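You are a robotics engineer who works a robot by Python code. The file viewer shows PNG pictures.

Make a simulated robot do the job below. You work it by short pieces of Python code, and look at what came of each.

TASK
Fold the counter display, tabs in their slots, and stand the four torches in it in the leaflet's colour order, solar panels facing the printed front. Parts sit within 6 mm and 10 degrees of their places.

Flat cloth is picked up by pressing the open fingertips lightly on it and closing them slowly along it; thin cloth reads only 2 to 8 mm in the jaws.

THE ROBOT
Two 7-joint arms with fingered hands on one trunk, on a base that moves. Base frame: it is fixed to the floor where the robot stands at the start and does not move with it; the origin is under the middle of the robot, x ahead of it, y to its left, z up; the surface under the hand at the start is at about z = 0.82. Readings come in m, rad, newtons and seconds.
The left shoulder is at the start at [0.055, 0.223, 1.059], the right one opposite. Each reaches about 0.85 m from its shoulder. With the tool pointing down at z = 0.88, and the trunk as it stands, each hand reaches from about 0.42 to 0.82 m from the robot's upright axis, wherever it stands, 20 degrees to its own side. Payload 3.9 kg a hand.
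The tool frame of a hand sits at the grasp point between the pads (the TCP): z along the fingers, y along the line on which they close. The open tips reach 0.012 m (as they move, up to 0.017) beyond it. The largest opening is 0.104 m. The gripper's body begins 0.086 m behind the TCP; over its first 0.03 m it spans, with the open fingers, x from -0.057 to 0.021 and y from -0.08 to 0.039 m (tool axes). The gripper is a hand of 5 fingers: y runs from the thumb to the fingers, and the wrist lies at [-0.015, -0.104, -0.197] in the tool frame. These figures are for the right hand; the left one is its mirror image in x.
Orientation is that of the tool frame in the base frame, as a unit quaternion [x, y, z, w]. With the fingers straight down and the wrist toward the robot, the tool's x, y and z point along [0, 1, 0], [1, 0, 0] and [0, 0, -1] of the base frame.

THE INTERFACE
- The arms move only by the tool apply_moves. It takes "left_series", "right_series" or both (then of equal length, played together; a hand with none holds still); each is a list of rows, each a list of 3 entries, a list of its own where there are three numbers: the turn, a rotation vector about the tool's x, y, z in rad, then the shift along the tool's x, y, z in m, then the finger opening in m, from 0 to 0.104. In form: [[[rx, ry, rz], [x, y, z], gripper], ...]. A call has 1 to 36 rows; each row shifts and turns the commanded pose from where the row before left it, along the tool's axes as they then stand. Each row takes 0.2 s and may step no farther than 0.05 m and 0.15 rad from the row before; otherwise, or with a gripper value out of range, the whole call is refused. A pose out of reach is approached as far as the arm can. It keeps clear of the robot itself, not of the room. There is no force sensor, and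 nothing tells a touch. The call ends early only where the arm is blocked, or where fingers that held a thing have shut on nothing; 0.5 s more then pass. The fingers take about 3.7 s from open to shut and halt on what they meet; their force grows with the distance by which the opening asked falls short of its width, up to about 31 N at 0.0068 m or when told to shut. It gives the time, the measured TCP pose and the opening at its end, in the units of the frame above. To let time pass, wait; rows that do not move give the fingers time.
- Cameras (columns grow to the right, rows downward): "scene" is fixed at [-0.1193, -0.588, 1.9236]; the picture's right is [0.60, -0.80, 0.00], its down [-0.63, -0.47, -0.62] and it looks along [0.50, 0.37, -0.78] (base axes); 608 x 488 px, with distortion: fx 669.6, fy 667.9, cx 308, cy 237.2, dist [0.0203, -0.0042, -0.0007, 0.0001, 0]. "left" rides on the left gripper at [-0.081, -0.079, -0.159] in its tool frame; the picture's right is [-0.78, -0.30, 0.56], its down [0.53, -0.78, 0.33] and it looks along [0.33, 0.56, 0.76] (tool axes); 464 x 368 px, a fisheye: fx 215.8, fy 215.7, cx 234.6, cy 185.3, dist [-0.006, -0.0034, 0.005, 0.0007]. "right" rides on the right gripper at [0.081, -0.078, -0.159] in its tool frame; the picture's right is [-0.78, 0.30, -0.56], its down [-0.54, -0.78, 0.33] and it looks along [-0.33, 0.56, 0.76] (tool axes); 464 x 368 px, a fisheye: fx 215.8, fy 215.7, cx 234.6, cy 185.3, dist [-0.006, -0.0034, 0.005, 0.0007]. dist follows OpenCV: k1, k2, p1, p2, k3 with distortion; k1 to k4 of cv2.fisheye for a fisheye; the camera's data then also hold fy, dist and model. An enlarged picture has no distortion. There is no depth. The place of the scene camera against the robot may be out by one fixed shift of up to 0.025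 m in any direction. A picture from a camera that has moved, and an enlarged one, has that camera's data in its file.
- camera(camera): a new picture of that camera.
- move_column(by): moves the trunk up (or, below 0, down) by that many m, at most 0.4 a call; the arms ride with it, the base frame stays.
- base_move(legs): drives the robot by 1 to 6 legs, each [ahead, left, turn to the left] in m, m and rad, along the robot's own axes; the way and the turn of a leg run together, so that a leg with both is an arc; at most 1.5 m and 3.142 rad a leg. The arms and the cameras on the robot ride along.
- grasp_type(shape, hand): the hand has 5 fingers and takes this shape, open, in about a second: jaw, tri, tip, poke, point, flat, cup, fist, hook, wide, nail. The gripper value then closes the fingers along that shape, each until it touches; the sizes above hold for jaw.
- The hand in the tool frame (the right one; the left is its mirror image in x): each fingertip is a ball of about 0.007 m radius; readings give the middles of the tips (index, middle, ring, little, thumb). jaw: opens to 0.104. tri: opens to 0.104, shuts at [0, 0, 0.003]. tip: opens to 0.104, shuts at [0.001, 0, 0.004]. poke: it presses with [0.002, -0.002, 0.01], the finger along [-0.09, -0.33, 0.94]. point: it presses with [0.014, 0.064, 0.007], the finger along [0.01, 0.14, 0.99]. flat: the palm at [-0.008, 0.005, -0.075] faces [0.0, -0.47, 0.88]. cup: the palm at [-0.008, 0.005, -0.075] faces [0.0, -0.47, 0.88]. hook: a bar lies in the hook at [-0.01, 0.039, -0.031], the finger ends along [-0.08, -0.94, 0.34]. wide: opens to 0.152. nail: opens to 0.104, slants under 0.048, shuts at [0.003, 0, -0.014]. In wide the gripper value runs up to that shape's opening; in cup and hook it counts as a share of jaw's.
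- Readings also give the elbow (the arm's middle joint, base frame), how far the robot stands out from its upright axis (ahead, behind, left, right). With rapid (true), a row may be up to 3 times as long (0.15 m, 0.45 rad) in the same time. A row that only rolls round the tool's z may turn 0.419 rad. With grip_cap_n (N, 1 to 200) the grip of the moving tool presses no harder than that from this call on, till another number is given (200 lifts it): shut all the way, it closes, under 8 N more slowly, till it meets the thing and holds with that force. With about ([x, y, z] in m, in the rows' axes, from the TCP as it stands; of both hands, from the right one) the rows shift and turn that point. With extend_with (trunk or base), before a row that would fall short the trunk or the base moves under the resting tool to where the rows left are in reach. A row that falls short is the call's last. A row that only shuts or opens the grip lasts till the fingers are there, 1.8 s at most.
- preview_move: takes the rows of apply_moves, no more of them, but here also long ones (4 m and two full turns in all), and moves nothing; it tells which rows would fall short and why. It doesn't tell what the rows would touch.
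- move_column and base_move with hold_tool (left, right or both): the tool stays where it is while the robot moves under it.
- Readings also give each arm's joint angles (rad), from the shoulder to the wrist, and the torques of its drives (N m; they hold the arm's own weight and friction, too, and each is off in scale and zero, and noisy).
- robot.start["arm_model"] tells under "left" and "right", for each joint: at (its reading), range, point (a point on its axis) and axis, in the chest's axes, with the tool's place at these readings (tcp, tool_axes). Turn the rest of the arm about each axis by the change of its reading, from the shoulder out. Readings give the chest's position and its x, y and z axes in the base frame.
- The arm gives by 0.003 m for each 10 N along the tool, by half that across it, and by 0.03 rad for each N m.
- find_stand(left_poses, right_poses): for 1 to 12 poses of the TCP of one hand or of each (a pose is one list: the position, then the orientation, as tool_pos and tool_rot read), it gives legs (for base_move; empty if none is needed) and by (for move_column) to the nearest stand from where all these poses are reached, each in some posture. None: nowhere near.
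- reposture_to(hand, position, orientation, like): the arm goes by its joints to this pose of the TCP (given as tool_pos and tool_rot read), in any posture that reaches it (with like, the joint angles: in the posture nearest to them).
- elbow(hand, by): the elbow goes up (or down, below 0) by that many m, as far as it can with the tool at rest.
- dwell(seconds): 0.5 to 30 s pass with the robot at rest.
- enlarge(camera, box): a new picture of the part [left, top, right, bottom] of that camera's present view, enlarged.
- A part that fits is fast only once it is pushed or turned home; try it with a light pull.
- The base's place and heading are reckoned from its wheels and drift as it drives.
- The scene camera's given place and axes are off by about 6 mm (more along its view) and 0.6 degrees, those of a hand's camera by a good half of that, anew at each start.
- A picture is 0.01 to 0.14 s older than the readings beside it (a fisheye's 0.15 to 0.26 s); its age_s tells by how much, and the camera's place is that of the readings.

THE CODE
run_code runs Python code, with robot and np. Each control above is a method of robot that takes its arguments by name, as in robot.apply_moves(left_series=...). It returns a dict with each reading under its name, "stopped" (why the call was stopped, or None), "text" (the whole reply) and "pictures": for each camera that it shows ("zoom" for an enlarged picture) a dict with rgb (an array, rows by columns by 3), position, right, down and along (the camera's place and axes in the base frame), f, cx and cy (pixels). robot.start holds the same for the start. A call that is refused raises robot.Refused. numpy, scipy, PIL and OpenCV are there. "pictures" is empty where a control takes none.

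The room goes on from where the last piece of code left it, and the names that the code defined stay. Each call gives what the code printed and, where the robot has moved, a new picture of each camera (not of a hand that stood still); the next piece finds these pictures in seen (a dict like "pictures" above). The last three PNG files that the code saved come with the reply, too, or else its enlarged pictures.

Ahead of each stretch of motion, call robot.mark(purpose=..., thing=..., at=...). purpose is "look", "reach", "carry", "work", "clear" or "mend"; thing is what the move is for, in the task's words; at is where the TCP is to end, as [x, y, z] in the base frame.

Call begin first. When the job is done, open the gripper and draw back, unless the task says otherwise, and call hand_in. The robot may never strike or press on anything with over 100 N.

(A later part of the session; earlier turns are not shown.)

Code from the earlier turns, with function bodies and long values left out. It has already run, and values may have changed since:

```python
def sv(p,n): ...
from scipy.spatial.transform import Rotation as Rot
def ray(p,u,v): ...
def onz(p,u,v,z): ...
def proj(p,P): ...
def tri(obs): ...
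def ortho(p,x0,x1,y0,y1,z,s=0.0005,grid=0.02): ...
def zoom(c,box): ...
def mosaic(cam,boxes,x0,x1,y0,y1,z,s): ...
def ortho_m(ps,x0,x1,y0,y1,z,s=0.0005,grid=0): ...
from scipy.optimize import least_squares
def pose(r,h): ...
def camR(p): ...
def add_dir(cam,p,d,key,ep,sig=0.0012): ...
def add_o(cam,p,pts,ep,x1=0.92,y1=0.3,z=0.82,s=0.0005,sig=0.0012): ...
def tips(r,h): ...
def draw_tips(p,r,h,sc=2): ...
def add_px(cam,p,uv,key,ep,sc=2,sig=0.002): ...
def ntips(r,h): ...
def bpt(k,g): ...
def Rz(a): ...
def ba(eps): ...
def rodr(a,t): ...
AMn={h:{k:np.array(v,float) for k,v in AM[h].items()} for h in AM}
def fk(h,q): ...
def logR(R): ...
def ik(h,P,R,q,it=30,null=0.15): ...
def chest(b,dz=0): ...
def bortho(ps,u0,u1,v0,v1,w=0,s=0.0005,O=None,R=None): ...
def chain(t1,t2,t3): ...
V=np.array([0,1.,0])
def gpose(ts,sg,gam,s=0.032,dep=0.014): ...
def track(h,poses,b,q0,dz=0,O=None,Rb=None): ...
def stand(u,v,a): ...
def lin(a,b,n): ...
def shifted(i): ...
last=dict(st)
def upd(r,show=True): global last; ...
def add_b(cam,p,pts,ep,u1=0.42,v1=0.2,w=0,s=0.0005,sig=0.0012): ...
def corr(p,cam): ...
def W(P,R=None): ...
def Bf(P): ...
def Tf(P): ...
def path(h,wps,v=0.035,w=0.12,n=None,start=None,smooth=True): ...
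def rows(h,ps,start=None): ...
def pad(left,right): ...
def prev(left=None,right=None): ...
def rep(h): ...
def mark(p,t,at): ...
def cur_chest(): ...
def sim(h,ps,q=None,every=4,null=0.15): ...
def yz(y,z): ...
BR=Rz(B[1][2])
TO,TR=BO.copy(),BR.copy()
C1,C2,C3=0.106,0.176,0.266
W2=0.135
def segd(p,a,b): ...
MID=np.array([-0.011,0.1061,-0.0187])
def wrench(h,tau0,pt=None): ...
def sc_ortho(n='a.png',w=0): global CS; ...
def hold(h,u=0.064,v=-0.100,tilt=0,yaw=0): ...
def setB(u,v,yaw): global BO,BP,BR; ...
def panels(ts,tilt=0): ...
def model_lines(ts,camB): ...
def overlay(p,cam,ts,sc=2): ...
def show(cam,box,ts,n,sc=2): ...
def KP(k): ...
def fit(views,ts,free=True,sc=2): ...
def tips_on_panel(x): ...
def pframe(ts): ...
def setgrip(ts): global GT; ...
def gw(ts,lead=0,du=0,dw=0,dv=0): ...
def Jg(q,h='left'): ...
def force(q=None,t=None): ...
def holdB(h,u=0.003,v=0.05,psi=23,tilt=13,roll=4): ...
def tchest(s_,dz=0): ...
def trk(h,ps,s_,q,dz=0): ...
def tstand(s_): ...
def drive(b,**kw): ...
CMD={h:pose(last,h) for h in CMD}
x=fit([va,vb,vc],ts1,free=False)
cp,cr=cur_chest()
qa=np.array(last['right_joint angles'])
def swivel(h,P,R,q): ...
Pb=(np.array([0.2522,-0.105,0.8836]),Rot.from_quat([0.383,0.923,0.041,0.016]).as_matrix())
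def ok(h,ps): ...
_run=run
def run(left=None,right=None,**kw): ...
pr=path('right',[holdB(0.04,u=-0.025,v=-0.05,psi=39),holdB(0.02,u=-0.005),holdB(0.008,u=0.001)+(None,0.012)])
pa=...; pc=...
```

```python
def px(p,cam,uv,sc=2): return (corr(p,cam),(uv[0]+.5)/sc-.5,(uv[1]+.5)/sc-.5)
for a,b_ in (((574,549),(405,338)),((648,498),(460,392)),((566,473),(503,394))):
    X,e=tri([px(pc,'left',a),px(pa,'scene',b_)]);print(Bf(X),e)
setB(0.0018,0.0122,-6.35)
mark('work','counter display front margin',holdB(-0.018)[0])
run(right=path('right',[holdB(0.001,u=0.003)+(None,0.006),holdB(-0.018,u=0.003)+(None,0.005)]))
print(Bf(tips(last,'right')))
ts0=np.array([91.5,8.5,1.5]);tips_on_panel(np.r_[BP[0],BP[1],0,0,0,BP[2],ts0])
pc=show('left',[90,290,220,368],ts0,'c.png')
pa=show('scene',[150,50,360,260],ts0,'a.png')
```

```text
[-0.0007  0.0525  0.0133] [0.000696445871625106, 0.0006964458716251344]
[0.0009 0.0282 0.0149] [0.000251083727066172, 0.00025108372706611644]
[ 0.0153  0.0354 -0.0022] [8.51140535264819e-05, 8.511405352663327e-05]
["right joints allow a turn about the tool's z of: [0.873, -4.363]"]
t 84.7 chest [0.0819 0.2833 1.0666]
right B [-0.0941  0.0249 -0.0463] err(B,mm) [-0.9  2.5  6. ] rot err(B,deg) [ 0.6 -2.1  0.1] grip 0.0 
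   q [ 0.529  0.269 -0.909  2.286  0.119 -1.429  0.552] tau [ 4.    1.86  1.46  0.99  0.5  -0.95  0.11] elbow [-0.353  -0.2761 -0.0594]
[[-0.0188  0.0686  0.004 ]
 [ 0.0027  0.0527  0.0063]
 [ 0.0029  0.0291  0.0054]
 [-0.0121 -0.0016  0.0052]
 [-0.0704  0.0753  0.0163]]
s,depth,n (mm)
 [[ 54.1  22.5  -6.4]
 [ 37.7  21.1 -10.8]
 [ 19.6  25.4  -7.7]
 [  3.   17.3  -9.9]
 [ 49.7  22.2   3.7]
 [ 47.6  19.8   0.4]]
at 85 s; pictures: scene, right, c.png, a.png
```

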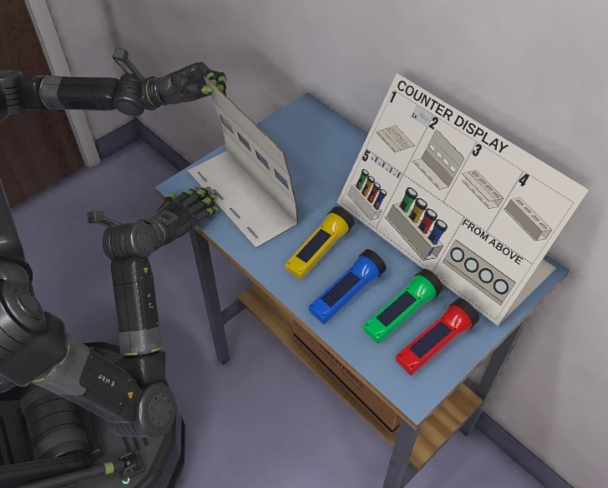

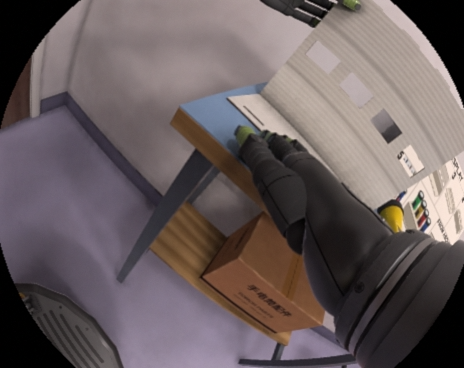

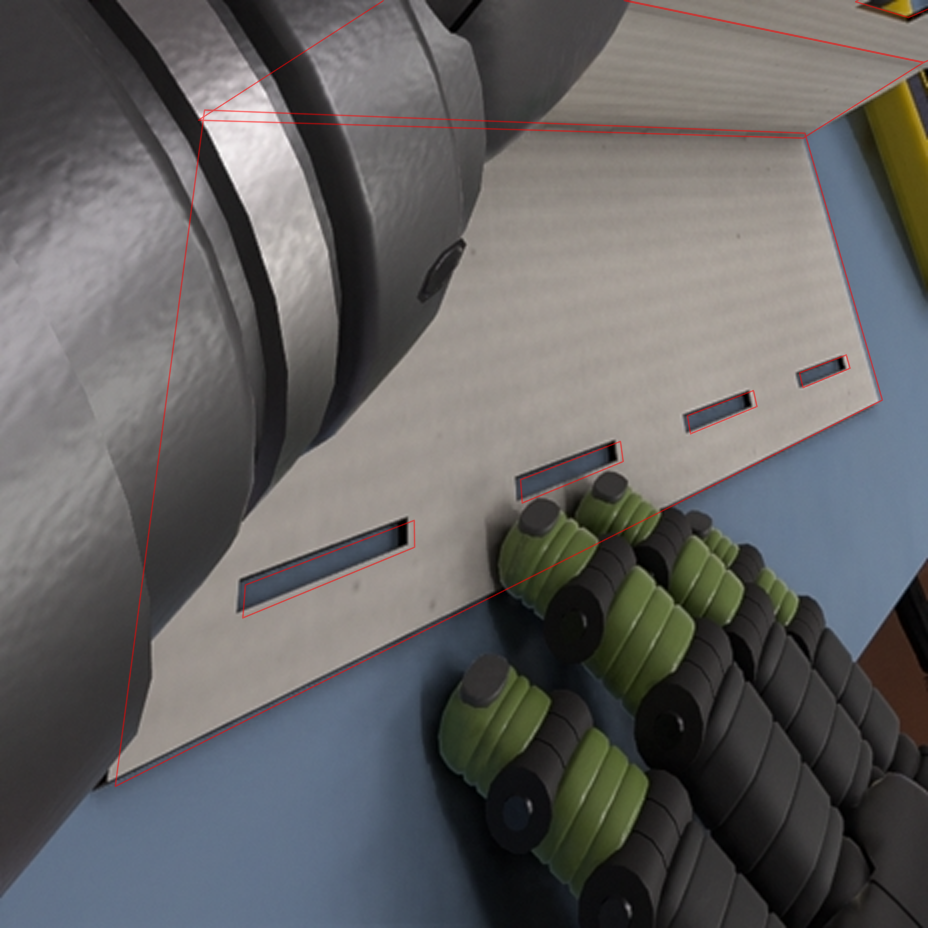

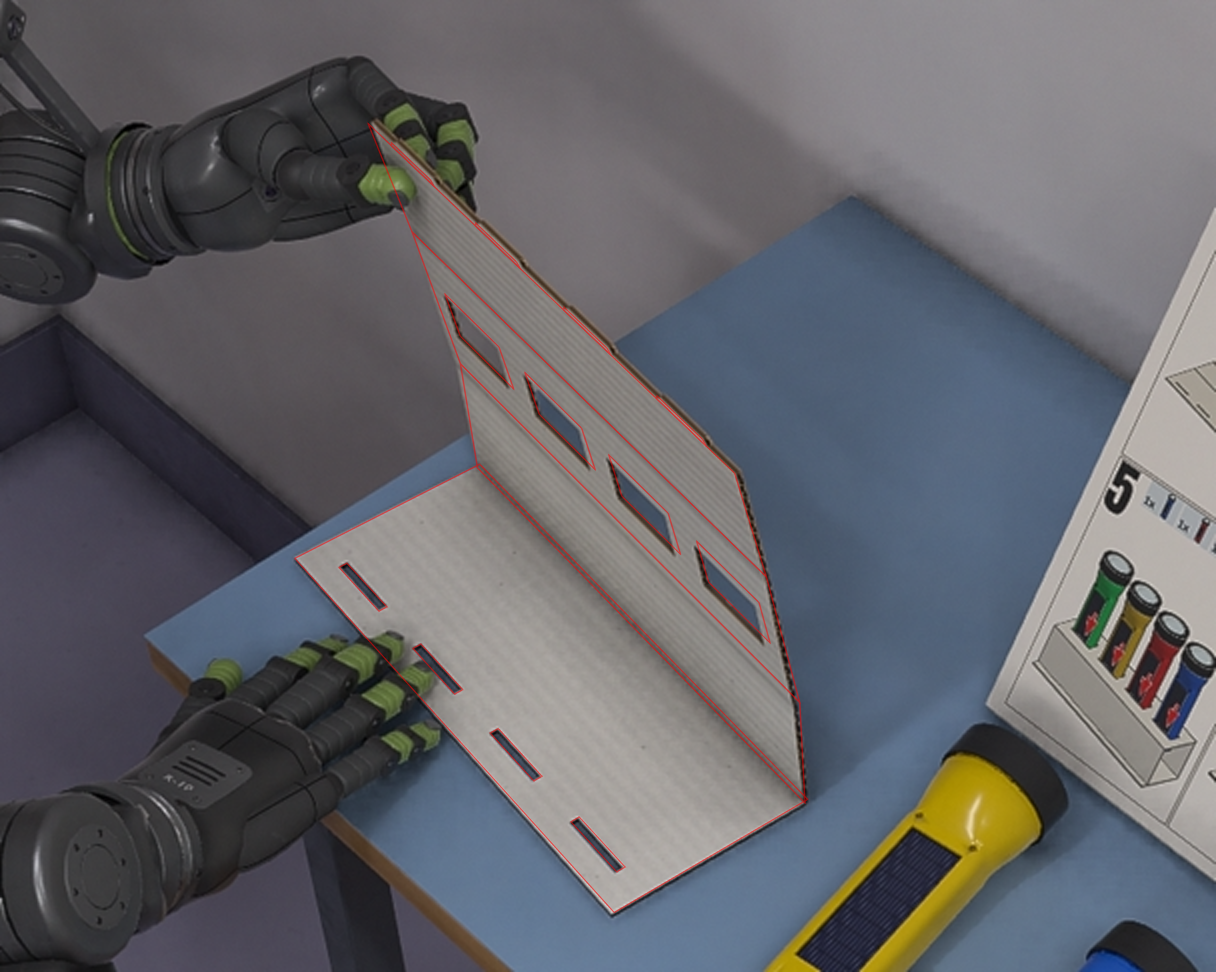

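```python
ts0=np.array([91.8,8.5,1.5]);setB(0.0022,0.0122,-6.35);setgrip(ts0)
mark('work','counter display top panel',gw((92,88,6))[0])
ts=(96,48,7)
pl=path('left',[gw(t) for t in lin(ts0,(97,18,5),2)+lin((97,18,5),ts,4)],w=0.09,v=0.015)
if ok('left',pl):run(left=pl)
print(np.array(last['left_fingertips']));force();print(Bf(tips(last,'right')))
pa=show('scene',[140,70,340,260],ts,'a.png')
pc=show('left',[90,160,320,368],ts,'c.png')
```

```text
sim left 0.0 [ 0.62  0.92 -0.8   1.73  0.43  1.    1.43]
["left joints allow a turn about the tool's z of: [5.585, -1.222]"]
t 87.5 chest [0.0813 0.2839 1.0647]
left B [-0.0166  0.1154  0.1454] err(B,mm) [-0.9  0.2  1. ] rot err(B,deg) [-0.3 -0.1  0. ] grip 0.0014 
   q [ 0.578  0.901 -0.73   1.74   0.382  0.984  1.464] tau [ 8.58  6.93  4.29  2.   -0.13 -0.87 -0.33] elbow [-0.2497  0.4854  0.05  ]
[[-0.0056  0.0065  0.0047]
 [ 0.01    0.0112 -0.0005]
 [ 0.0272  0.0069 -0.0008]
 [ 0.0426  0.0111 -0.0129]
 [-0.0014 -0.0035  0.0027]]
resid [-1.91  0.06 -1.98 -2.08 -0.35 -1.77 -0.33] F on sheet (u,v,w), Mv [ 4.92 -4.43 -4.65  0.03]
[[-0.0173  0.0669  0.0069]
 [ 0.0018  0.0506  0.0046]
 [ 0.002   0.0271  0.004 ]
 [-0.0103 -0.0028  0.0094]
 [-0.0688  0.0741  0.0197]]
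at 87 s; pictures: scene, right, left, a.png, c.png
```

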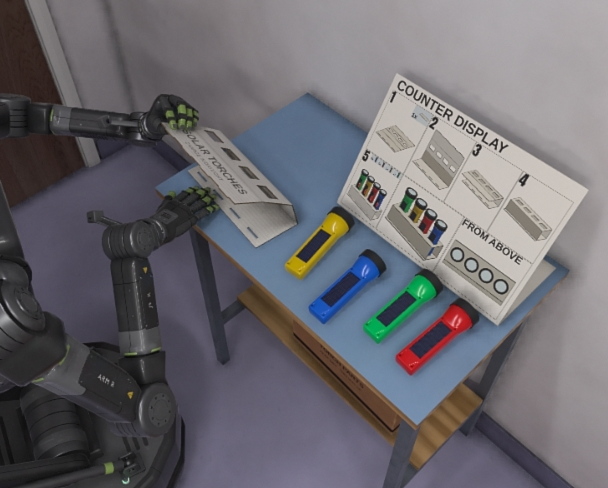

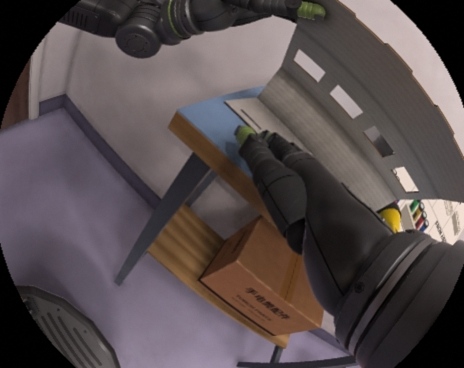

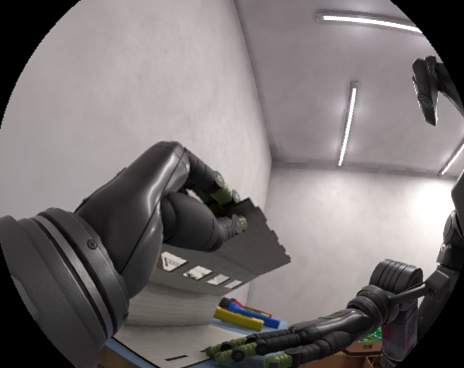

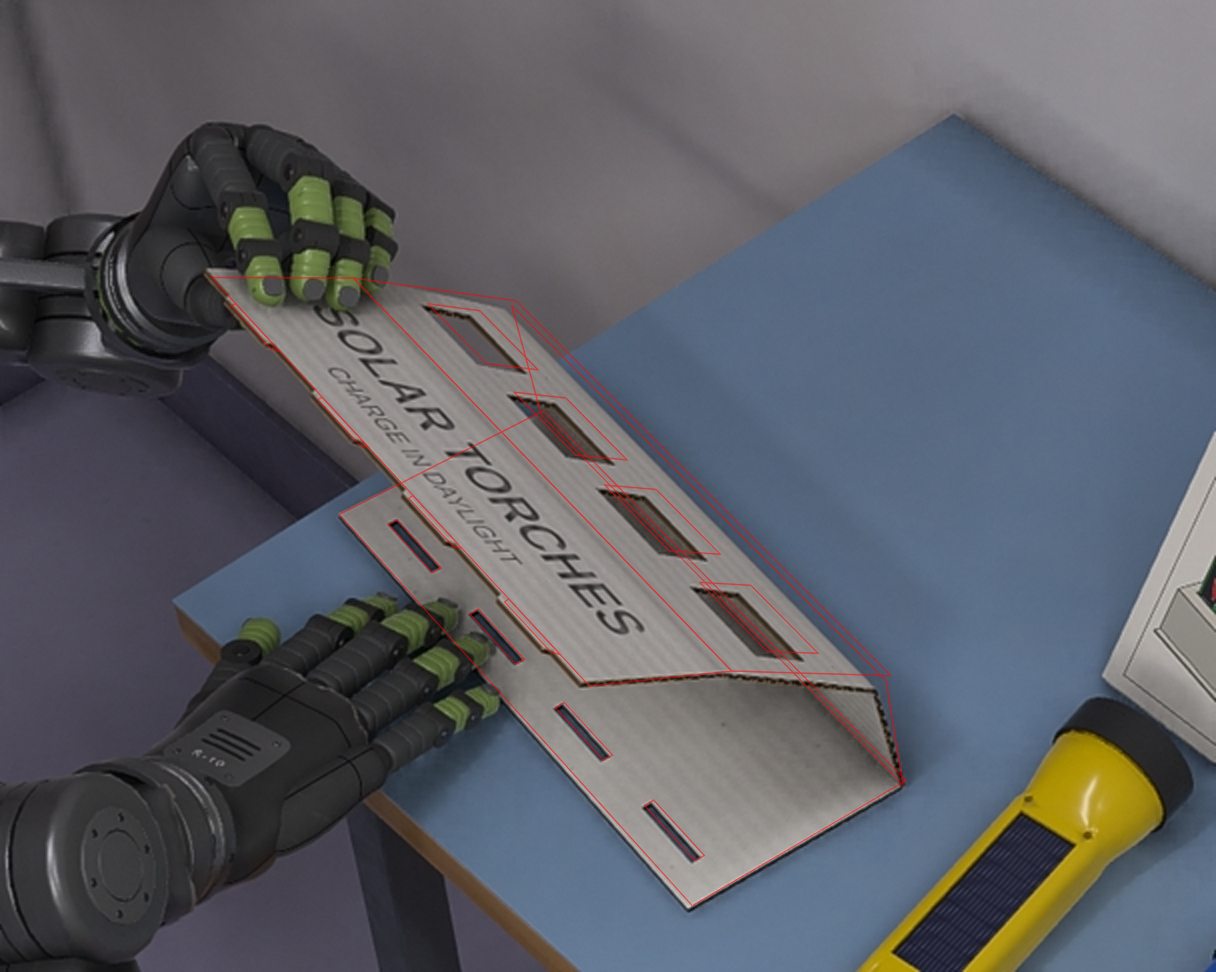

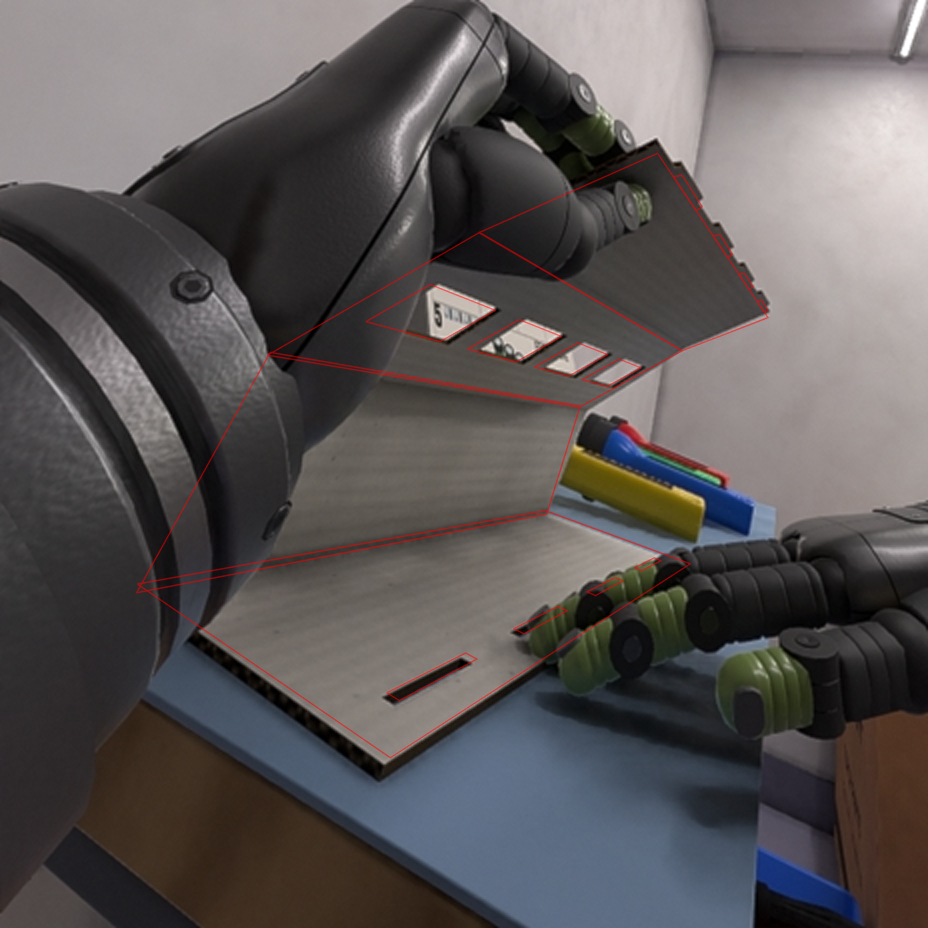

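```python
ts_=ts;ts=(90,93,9)
pl=path('left',[gw(t) for t in lin(ts_,ts,5)],w=0.09,v=0.015)
if ok('left',pl):run(left=pl)
print(np.array(last['left_fingertips']));force();print(Bf(tips(last,'right')))
pa=show('scene',[130,100,320,260],ts,'a.png')
pc=show('left',[90,160,320,368],ts,'c.png')
```

```text
sim left 0.0 [ 0.73  0.69 -0.79  1.27 -0.04  1.6   1.11]
["left joints allow a turn about the tool's z of: [4.712, -2.094]"]
t 90.0 chest [0.0823 0.2838 1.0653]
left B [-0.0307  0.1153  0.0531] err(B,mm) [-0.2  0.1 -1.1] rot err(B,deg) [-0.1  0.1  0.2] grip 0.0014 
   q [ 0.714  0.688 -0.775  1.274 -0.045  1.602  1.112] tau [12.04  4.91  4.86  3.41  0.61 -0.56 -0.23] elbow [-0.2114  0.4262  0.0233]
[[-0.0056  0.0065  0.0047]
 [ 0.01    0.0112 -0.0005]
 [ 0.0268  0.0079  0.0006]
 [ 0.0426  0.0111 -0.0129]
 [-0.0014 -0.0035  0.0027]]
resid [-0.4  -0.38 -0.44 -0.61 -0.28 -0.93 -0.26] F on sheet (u,v,w), Mv [ 2.82 -3.25 -1.51 -0.11]
[[-0.0177  0.0664  0.0074]
 [ 0.0016  0.0503  0.0041]
 [ 0.0015  0.0266  0.0045]
 [-0.0109 -0.0033  0.0097]
 [-0.0693  0.0737  0.02  ]]
at 90 s; pictures: scene, left, a.png, c.png
```

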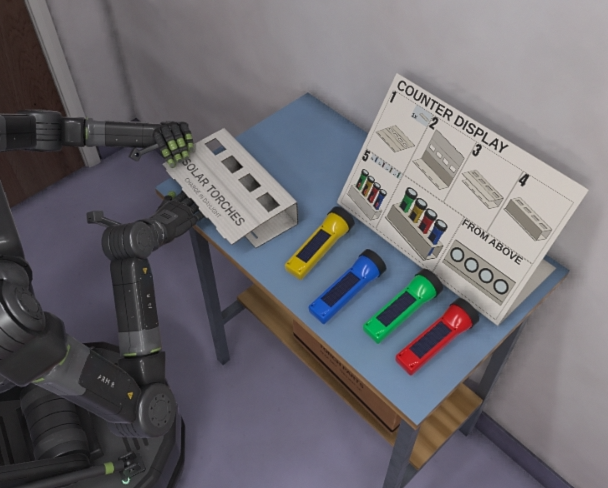

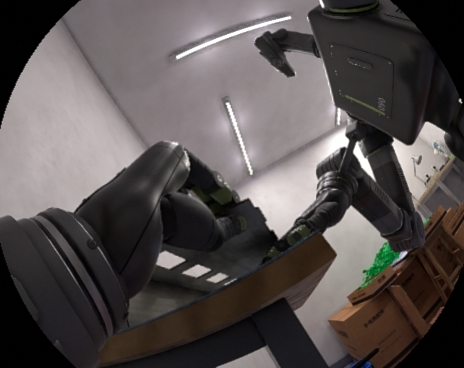

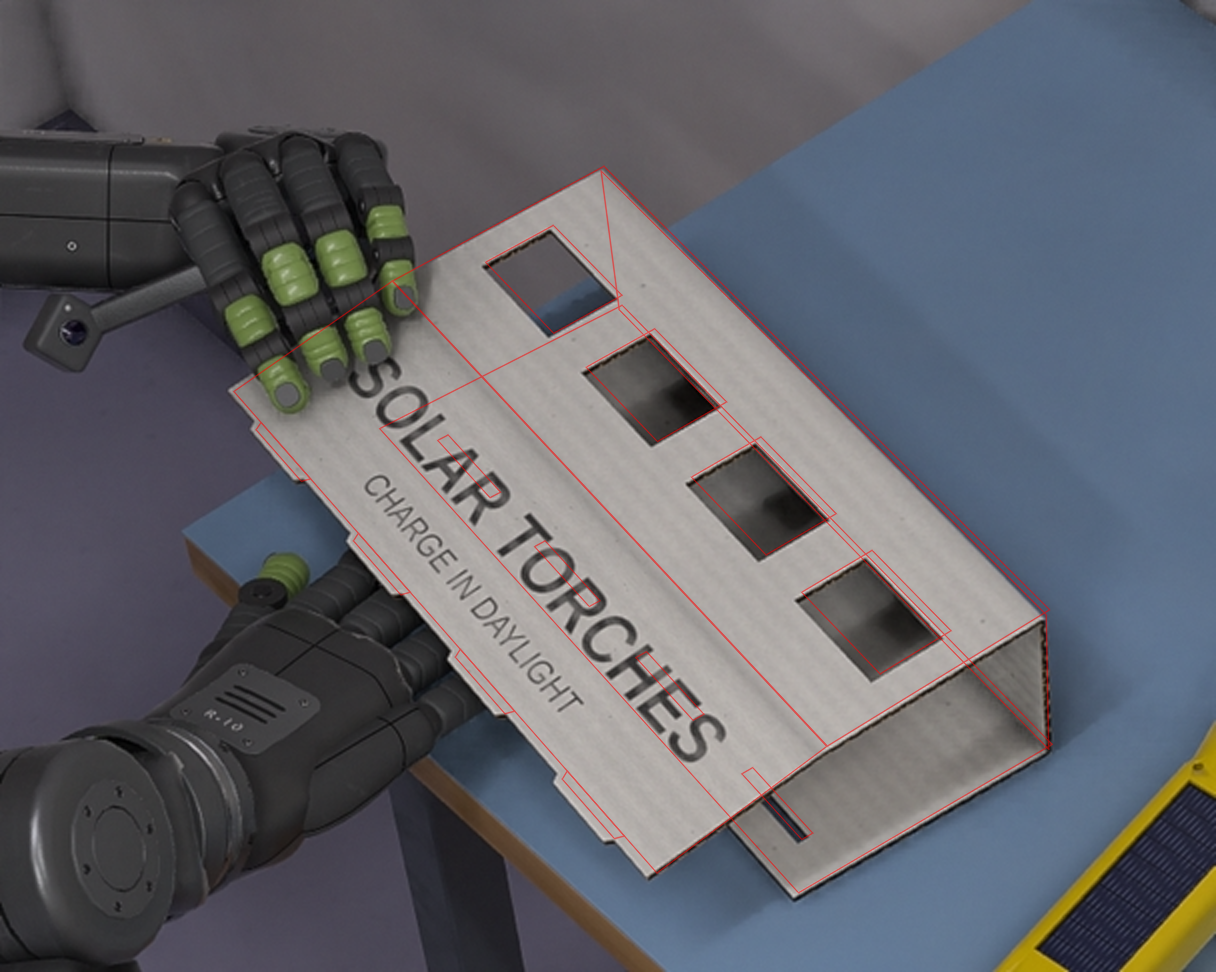

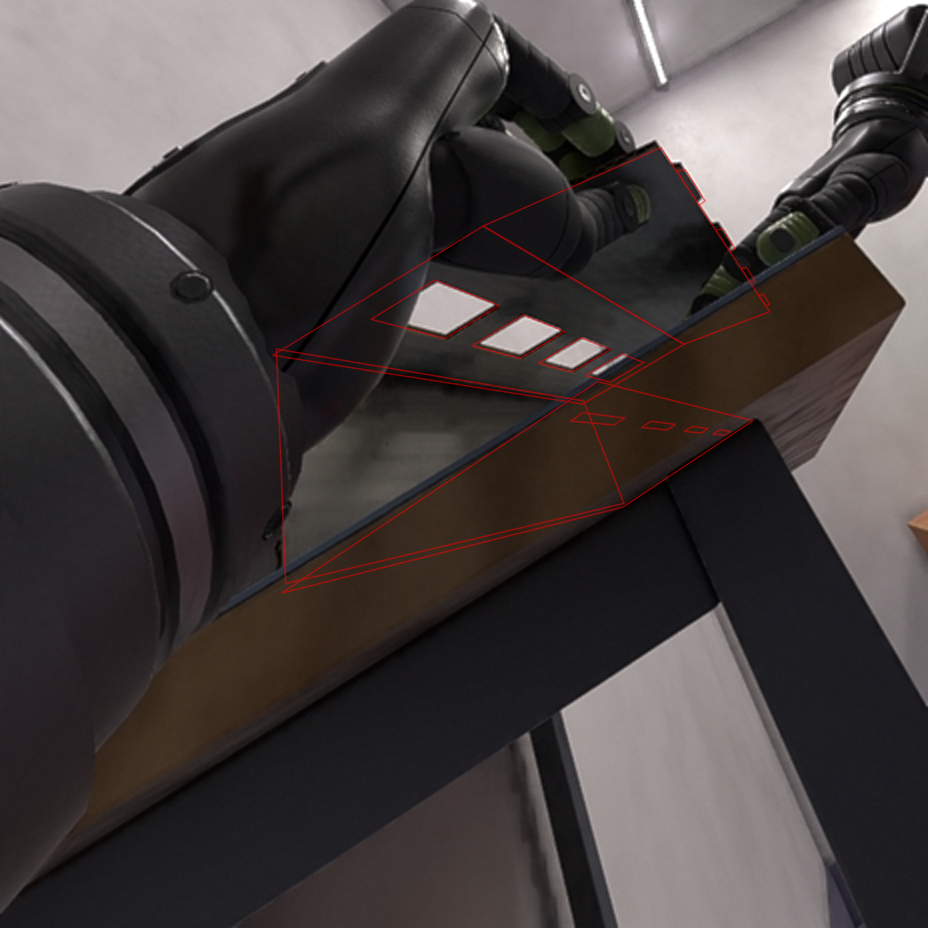

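```python
mark('work','counter display front panel',gw((90,90,90))[0])
ts_=ts;ts=(76,87,45)
pl=path('left',[gw(t) for t in lin(ts_,(78,88,18),3)]+[gw(t,lead=2*(i+1)) for i,t in enumerate(lin((78,88,18),ts,3))],w=0.09,v=0.015)
if ok('left',pl):run(left=pl)
print(np.array(last['left_fingertips']));force();print(Bf(tips(last,'right')))
pa=show('scene',[130,100,320,260],ts,'a.png')
pc=show('left',[90,160,320,368],ts,'c.png')
```

```text
sim left 0.0 [ 0.92  0.64 -0.8   1.12 -0.21  1.78  0.92]
["left joints allow a turn about the tool's z of: [4.363, -2.443]"]
t 92.6 chest [0.0824 0.2833 1.0652]
left B [-0.0043  0.116   0.0699] err(B,mm) [ 1.   0.8 -0.5] rot err(B,deg) [-0.1  0.6  0.2] grip 0.001 
   q [ 0.895  0.628 -0.757  1.124 -0.225  1.78   0.951] tau [14.83  4.82  5.67  3.27  1.09 -0.71 -0.3 ] elbow [-0.1716  0.4031  0.0475]
[[-0.0066  0.0075  0.0048]
 [ 0.01    0.0112 -0.0005]
 [ 0.0267  0.0035 -0.0018]
 [ 0.0426  0.0111 -0.0129]
 [-0.0037 -0.0045  0.0026]]
resid [ 0.51  0.46  0.52 -0.46 -0.03 -0.79 -0.35] F on sheet (u,v,w), Mv [ 3.79 -1.62 -0.01 -0.28]
[[-0.0178  0.0666  0.0067]
 [ 0.001   0.0504  0.0051]
 [ 0.0022  0.0264  0.0043]
 [-0.0106 -0.0031  0.0089]
 [-0.0694  0.0736  0.0194]]
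at 93 s; pictures: scene, left, a.png, c.png
```

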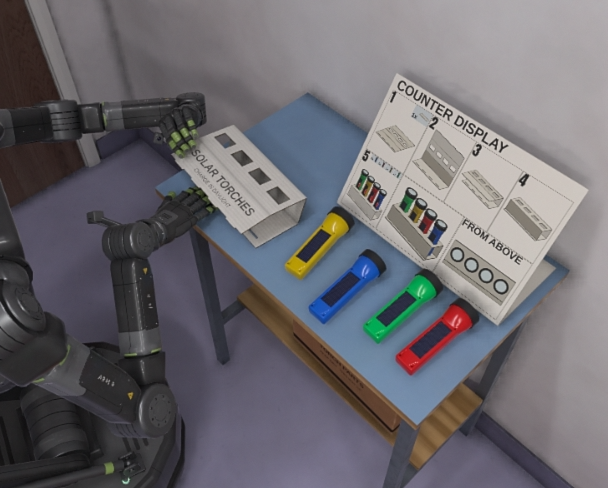

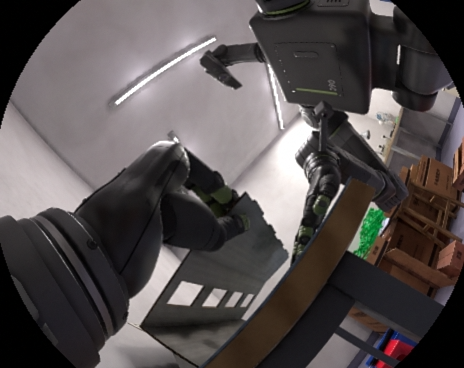

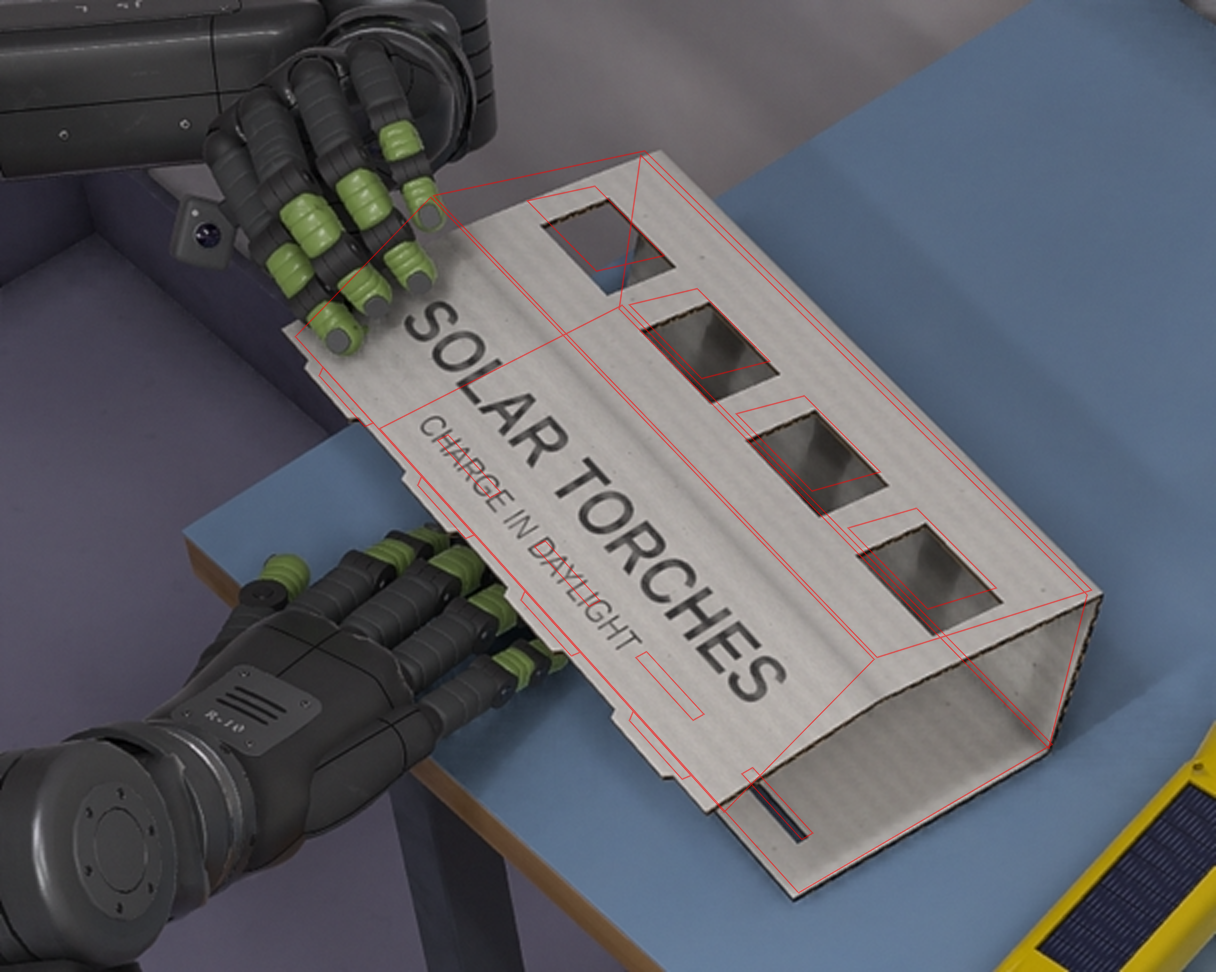

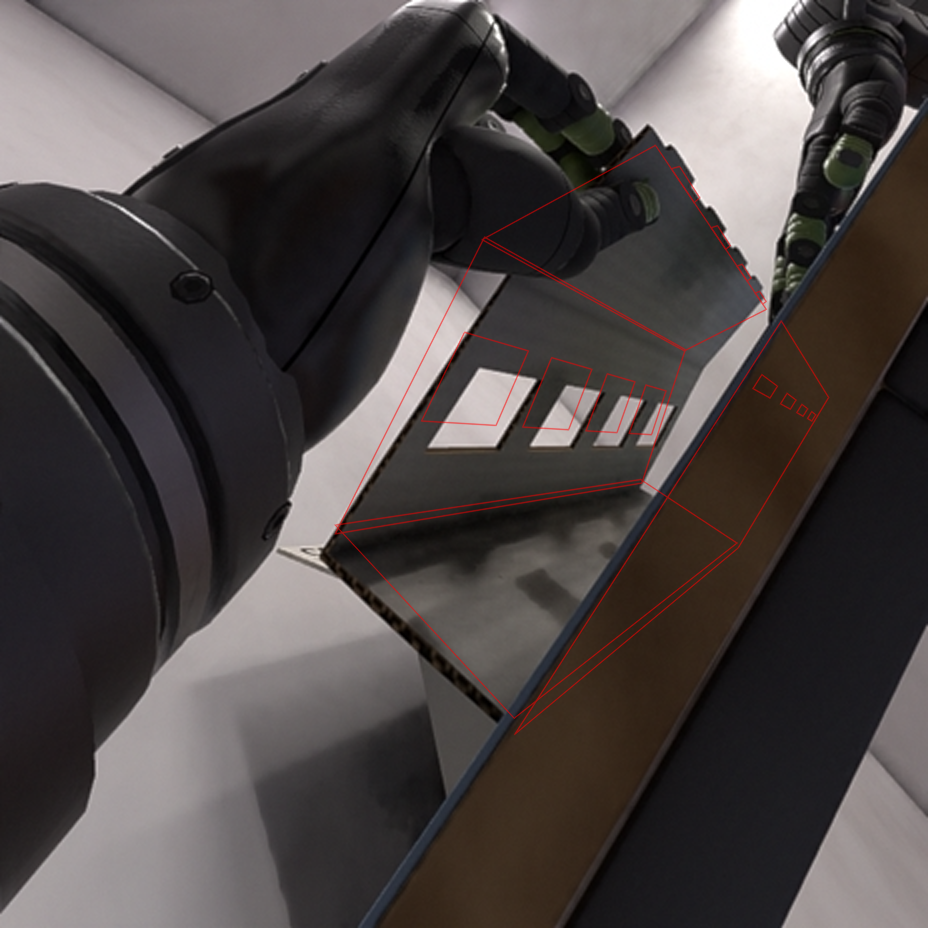

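```python
x=fit([(pa,'scene',{'NR':(794,897),'1R':(1049,748),'FL':(282,328),'FR':(708,811),'h3':(608,247),'h0':(928,579),(C2+0.0001,-W2):(1100,592),(C2+0.0001,W2):(660,151)}),
 (pc,'left',{'FL':(652,131),'FR':(765,299),(0.2066,0.0765):(499,450),(0.2066,0.1215):(426,449),(C2+0.0015,W2):(331,553)})],(72,103,14),free=False)
tips_on_panel(x)
ts=(80,85,45)
pl=path('left',[gw(ts,lead=35)],w=0.09,v=0.015)
sim('left',pl+[gw((80,85,t),lead=35) for t in (60,75,90,105)]+[gw((90,90,95),lead=25)],every=2,null=0.03)
if ok('left',pl):run(left=pl)
print(np.array(last['left_fingertips']));force();print(Bf(tips(last,'right')))
pa=show('scene',[130,100,320,260],ts,'a.png')
pc=show('left',[120,160,350,368],ts,'c.png')
```

```text
uvw [ 0.0008  0.0116 -0.    ] roll,pitch,yaw [ 0.    0.   -6.78] angles [ 70.7 102.   16.1] rms 0.58
s,depth,n (mm)
 [[ 54.1  20.9  -4.6]
 [ 39.6  19.5 -14.9]
 [ 21.4  22.7 -14.6]
 [  7.7  15.4 -28.4]
 [ 46.2  20.1   5.1]
 [ 44.1  18.2  -0.6]]
0 [ 0.91  0.63 -0.77  1.12 -0.25  1.79  0.92] 0.0 elbow [-0.12  0.43  0.05] wrist [0.15 0.29 0.01]
2 [ 0.95  0.64 -0.79  1.13 -0.31  1.82  0.8 ] 0.0 elbow [-0.11  0.43  0.06] wrist [0.15 0.29 0.03]
4 [ 0.99  0.66 -0.81  1.15 -0.38  1.84  0.69] 0.0 elbow [-0.11  0.44  0.07] wrist [0.16 0.29 0.05]
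6 [ 1.02  0.68 -0.83  1.19 -0.44  1.84  0.57] 0.0 elbow [-0.11  0.44  0.08] wrist [0.16 0.29 0.07]
8 [ 1.07  0.71 -0.86  1.23 -0.59  1.82  0.34] 0.0 elbow [-0.1   0.45  0.09] wrist [0.16 0.29 0.1 ]
10 [ 1.12  0.79 -0.87  1.38 -0.86  1.69 -0.01] 0.0 elbow [-0.1   0.47  0.11] wrist [0.14 0.29 0.14]
12 [ 1.09  0.84 -0.91  1.46 -0.94  1.57 -0.16] 0.0 elbow [-0.11  0.48  0.11] wrist [0.13 0.3  0.13]
sim left 0.0 [ 1.03  0.69 -0.85  1.2  -0.45  1.83  0.54]
["left joints allow a turn about the tool's z of: [3.84, -2.793]"]
t 94.5 chest [0.0822 0.2833 1.0652]
left B [-0.0099  0.1155  0.0651] err(B,mm) [-0.8  0.3 -0.9] rot err(B,deg) [ 0.1  0.6 -0. ] grip 0.0014 
   q [ 0.977  0.658 -0.728  1.197 -0.511  1.861  0.597] tau [15.69  5.52  6.24  3.35  1.27 -0.96 -0.36] elbow [-0.1592  0.4094  0.0659]
[[-0.0066  0.0075  0.0048]
 [ 0.01    0.0112 -0.0005]
 [ 0.0267  0.0035 -0.0018]
 [ 0.0426  0.0111 -0.0129]
 [-0.0069 -0.0051  0.0033]]
resid [ 1.15  1.43  0.88 -0.03 -0.08 -0.85 -0.42] F on sheet (u,v,w), Mv [ 4.2  -1.25  0.85 -0.42]
[[-0.0191  0.066   0.0072]
 [-0.0004  0.0497  0.0057]
 [ 0.0007  0.0258  0.0048]
 [-0.0122 -0.0037  0.0093]
 [-0.0707  0.0732  0.0197]]
at 95 s; pictures: scene, left, a.png, c.png
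```

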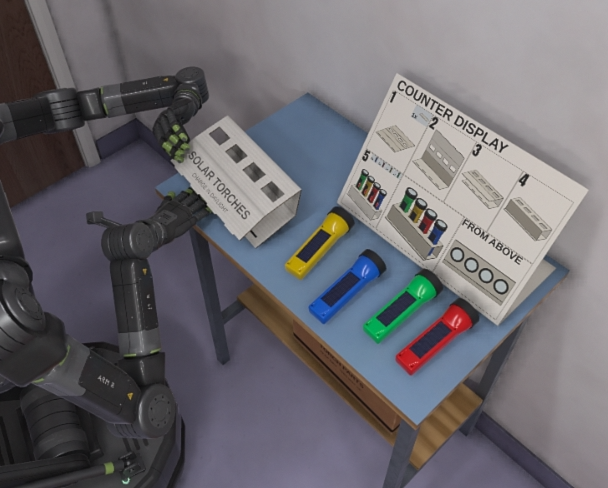

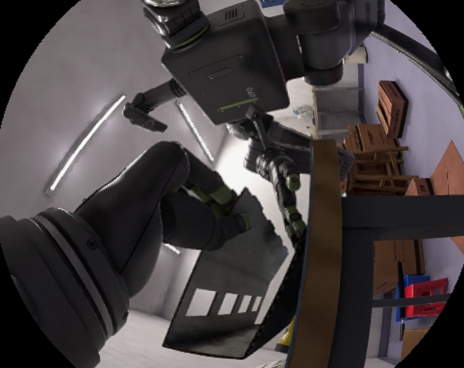

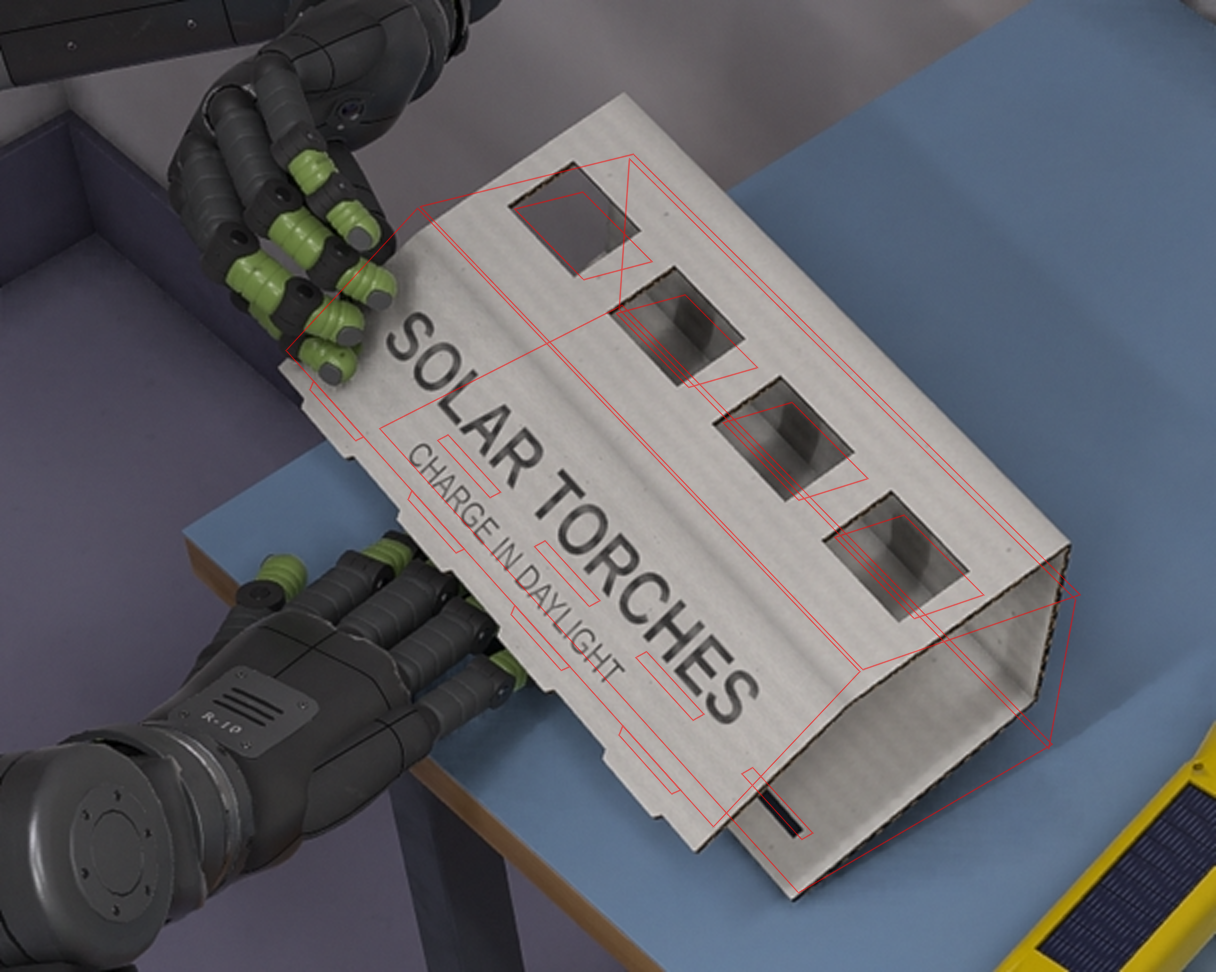

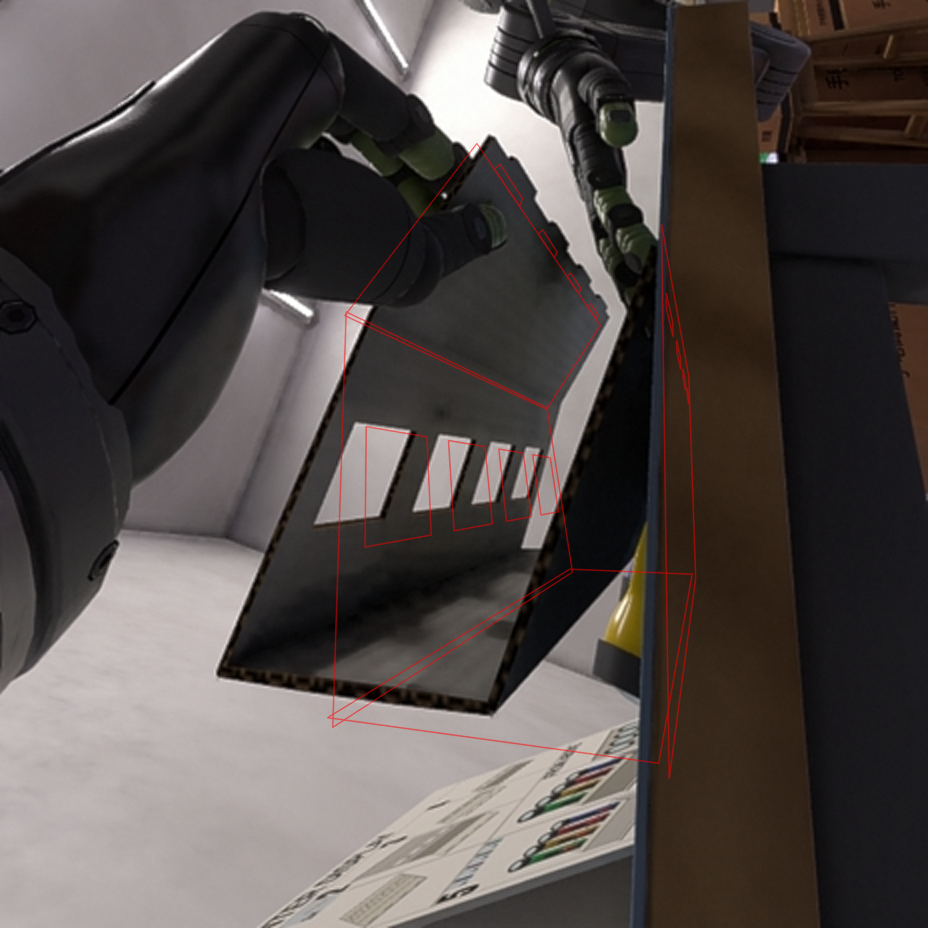

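```python
def fit(views,ts,free=True,sc=2,pitch=0):
    def res(x):
        O=TO+TR@x[:3];R=TR@Rot.from_euler('xyz',x[3:6],degrees=True).as_matrix();f=panels(x[6:]);out=[]
        for p,cam,pts in views:
            q=corr(p,cam)
            for k,uv in pts.items():
                kp=KP(k);c,n=f(*kp[:2]);s=1 if (R.T@(q['position']-O)-c)@n>0 else -1
                if len(kp)>2:s=kp[2]
                X=O+R@f(*kp[:2],s)[0];dist=(X-q['position'])@q['along']
                out+=list(((proj(q,X)[0]+.5)*sc-.5-uv)/sc*dist/q['f']*1000)
        w=0.002 if free else 30
        return np.r_[out,w*x[2]*1000,w*x[3:5],0.002*(x[6:]-ts)]
    s=least_squares(res,np.r_[BP[0],BP[1],0,0,pitch,BP[2],ts],x_scale=[.001]*3+[1]*6)
    print('uvw',s.x[:3],'roll,pitch,yaw',s.x[3:6].round(2),'angles',s.x[6:].round(1),'rms',np.sqrt(np.mean(s.fun**2)).round(2));return s.x
def tips_on_panel(x):
    O=TO+TR@x[:3];R=TR@Rot.from_euler('xyz',x[3:6],degrees=True).as_matrix();p1,p2,p3,d,n=chain(*x[6:])
    t=(np.vstack([tips(last,'left'),pose(last,'left')[0]])-O)@R-p3
    print('s,depth,n (mm)\n',np.c_[t@d,W2-t[:,1],t@n].round(4)*1000)
x=fit([(pa,'scene',{'NR':(794,897),(C1,-W2,0):(1034,700),'FL':(279,366),'FR':(695,851),'h3':(574,219),'h0':(895,556),(C2+0.0001,-W2):(1068,545),(C2+0.0001,W2):(623,93)}),
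 (pc,'left',{'FL':(494,141),'FR':(607,315),(0.2066,0.0765):(380,519),(0.2066,0.1215):(314,526),(C2,W2,0):(224,669),(C1,W2,0):(492,708)})],(62,110,20),pitch=-19)
tips_on_panel(x)
```

```text
uvw [ 0.0032  0.0115 -0.0003] roll,pitch,yaw [  0.06 -17.84  -7.58] angles [ 61.9 110.2  19.5] rms 0.88
s,depth,n (mm)
 [[ 53.5  21.9  -4.4]
 [ 41.1  20.6 -17.1]
 [ 23.2  23.7 -20. ]
 [ 12.2  16.5 -36.2]
 [ 46.4  20.9   6.1]
 [ 43.   19.1  -2.3]]
at 95 s; pictures: none, as the robot has not moved
```

```python
setB(0.002,0.0115,-7.2)
def hand_angle(R=None):
    y=BR.T@(CMD['left'][1] if R is None else R)[:,1];return np.degrees(np.arctan2(y[0],-y[2]))%360
def hR(a): return BR@gpose((a,0,0),-1,15)[1]
def idx_off(g): return np.array([-0.006,0.007+g/2,0.0045])
def fork(ts,lead,g,s=0.05,dep=0.022,du=0,dw=0):
    p1,p2,p3,d,n=chain(*ts);R=hR(sum(ts)+lead)
    return W(p3+s*d-0.007*n+V*(W2-dep)+[du,0,dw])-R@idx_off(g),R,g
print(hand_angle(),np.degrees(logR(hR(hand_angle()).T@CMD['left'][1])))
I0=CMD['left'][0]+CMD['left'][1]@idx_off(0);Rh=CMD['left'][1];print(Bf(I0))
pl=[(I0+BR@[0.003,0,0.003]*g/0.026-Rh@idx_off(g),Rh,0.026) for g in (0.004,0.010,0.016,0.022,0.026,0.026)]
run(left=pl)
ts=(66,88,20)
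run(left=path('left',[fork(ts,72,0.026)],v=0.012))
print(np.array(last['left_fingertips']));force();print(Bf(tips(last,'right')))
pa=show('scene',[130,100,320,260],ts,'a.png')
pc=show('left',[120,160,350,368],ts,'c.png')
```

```text
243.83396707324943 [-2.5456  0.8322  0.6623]
[-0.0202  0.1132  0.0629]
["left joints allow a turn about the tool's z of: [3.84, -2.793]"]
t 97.0 chest [0.0817 0.2826 1.0652]
left B [0.0034 0.1138 0.0631] err(B,mm) [-0.5 -1.4 -0.1] rot err(B,deg) [0.2 0.3 0.1] grip 0.0265 
   q [ 1.018  0.625 -0.738  1.119 -0.529  1.895  0.581] tau [14.05  4.54  5.07  3.24  1.12 -0.32 -0.08] elbow [-0.1523  0.3976  0.0695]
["left joints allow a turn about the tool's z of: [4.014, -2.618]"]
t 98.8 chest [0.0813 0.2826 1.0652]
left B [0.0245 0.1153 0.114 ] err(B,mm) [-1.2 -0.5  1.7] rot err(B,deg) [-0.4  0.8  0.1] grip 0.0241 
   q [ 1.122  0.628 -0.723  1.11  -0.517  1.871  0.674] tau [16.96  4.2   6.36  2.87  1.24 -0.97 -0.38] elbow [-0.1374  0.3946  0.0941]
[[-0.006   0.0206  0.0035]
 [ 0.011   0.0194  0.0044]
 [ 0.0271  0.0207  0.0001]
 [ 0.0418  0.0219 -0.0118]
 [-0.0057 -0.02    0.0032]]
resid [ 1.17  0.85  1.08 -0.33 -0.1  -0.73 -0.44] F on sheet (u,v,w), Mv [ 4.11 -0.57  1.16 -0.45]
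[[-0.0191  0.0668  0.0082]
 [ 0.      0.0513  0.0048]
 [ 0.0014  0.028   0.0063]
 [-0.0111 -0.0028  0.0102]
 [-0.0708  0.0731  0.0208]]
at 99 s; pictures: scene, left, a.png, c.png
```

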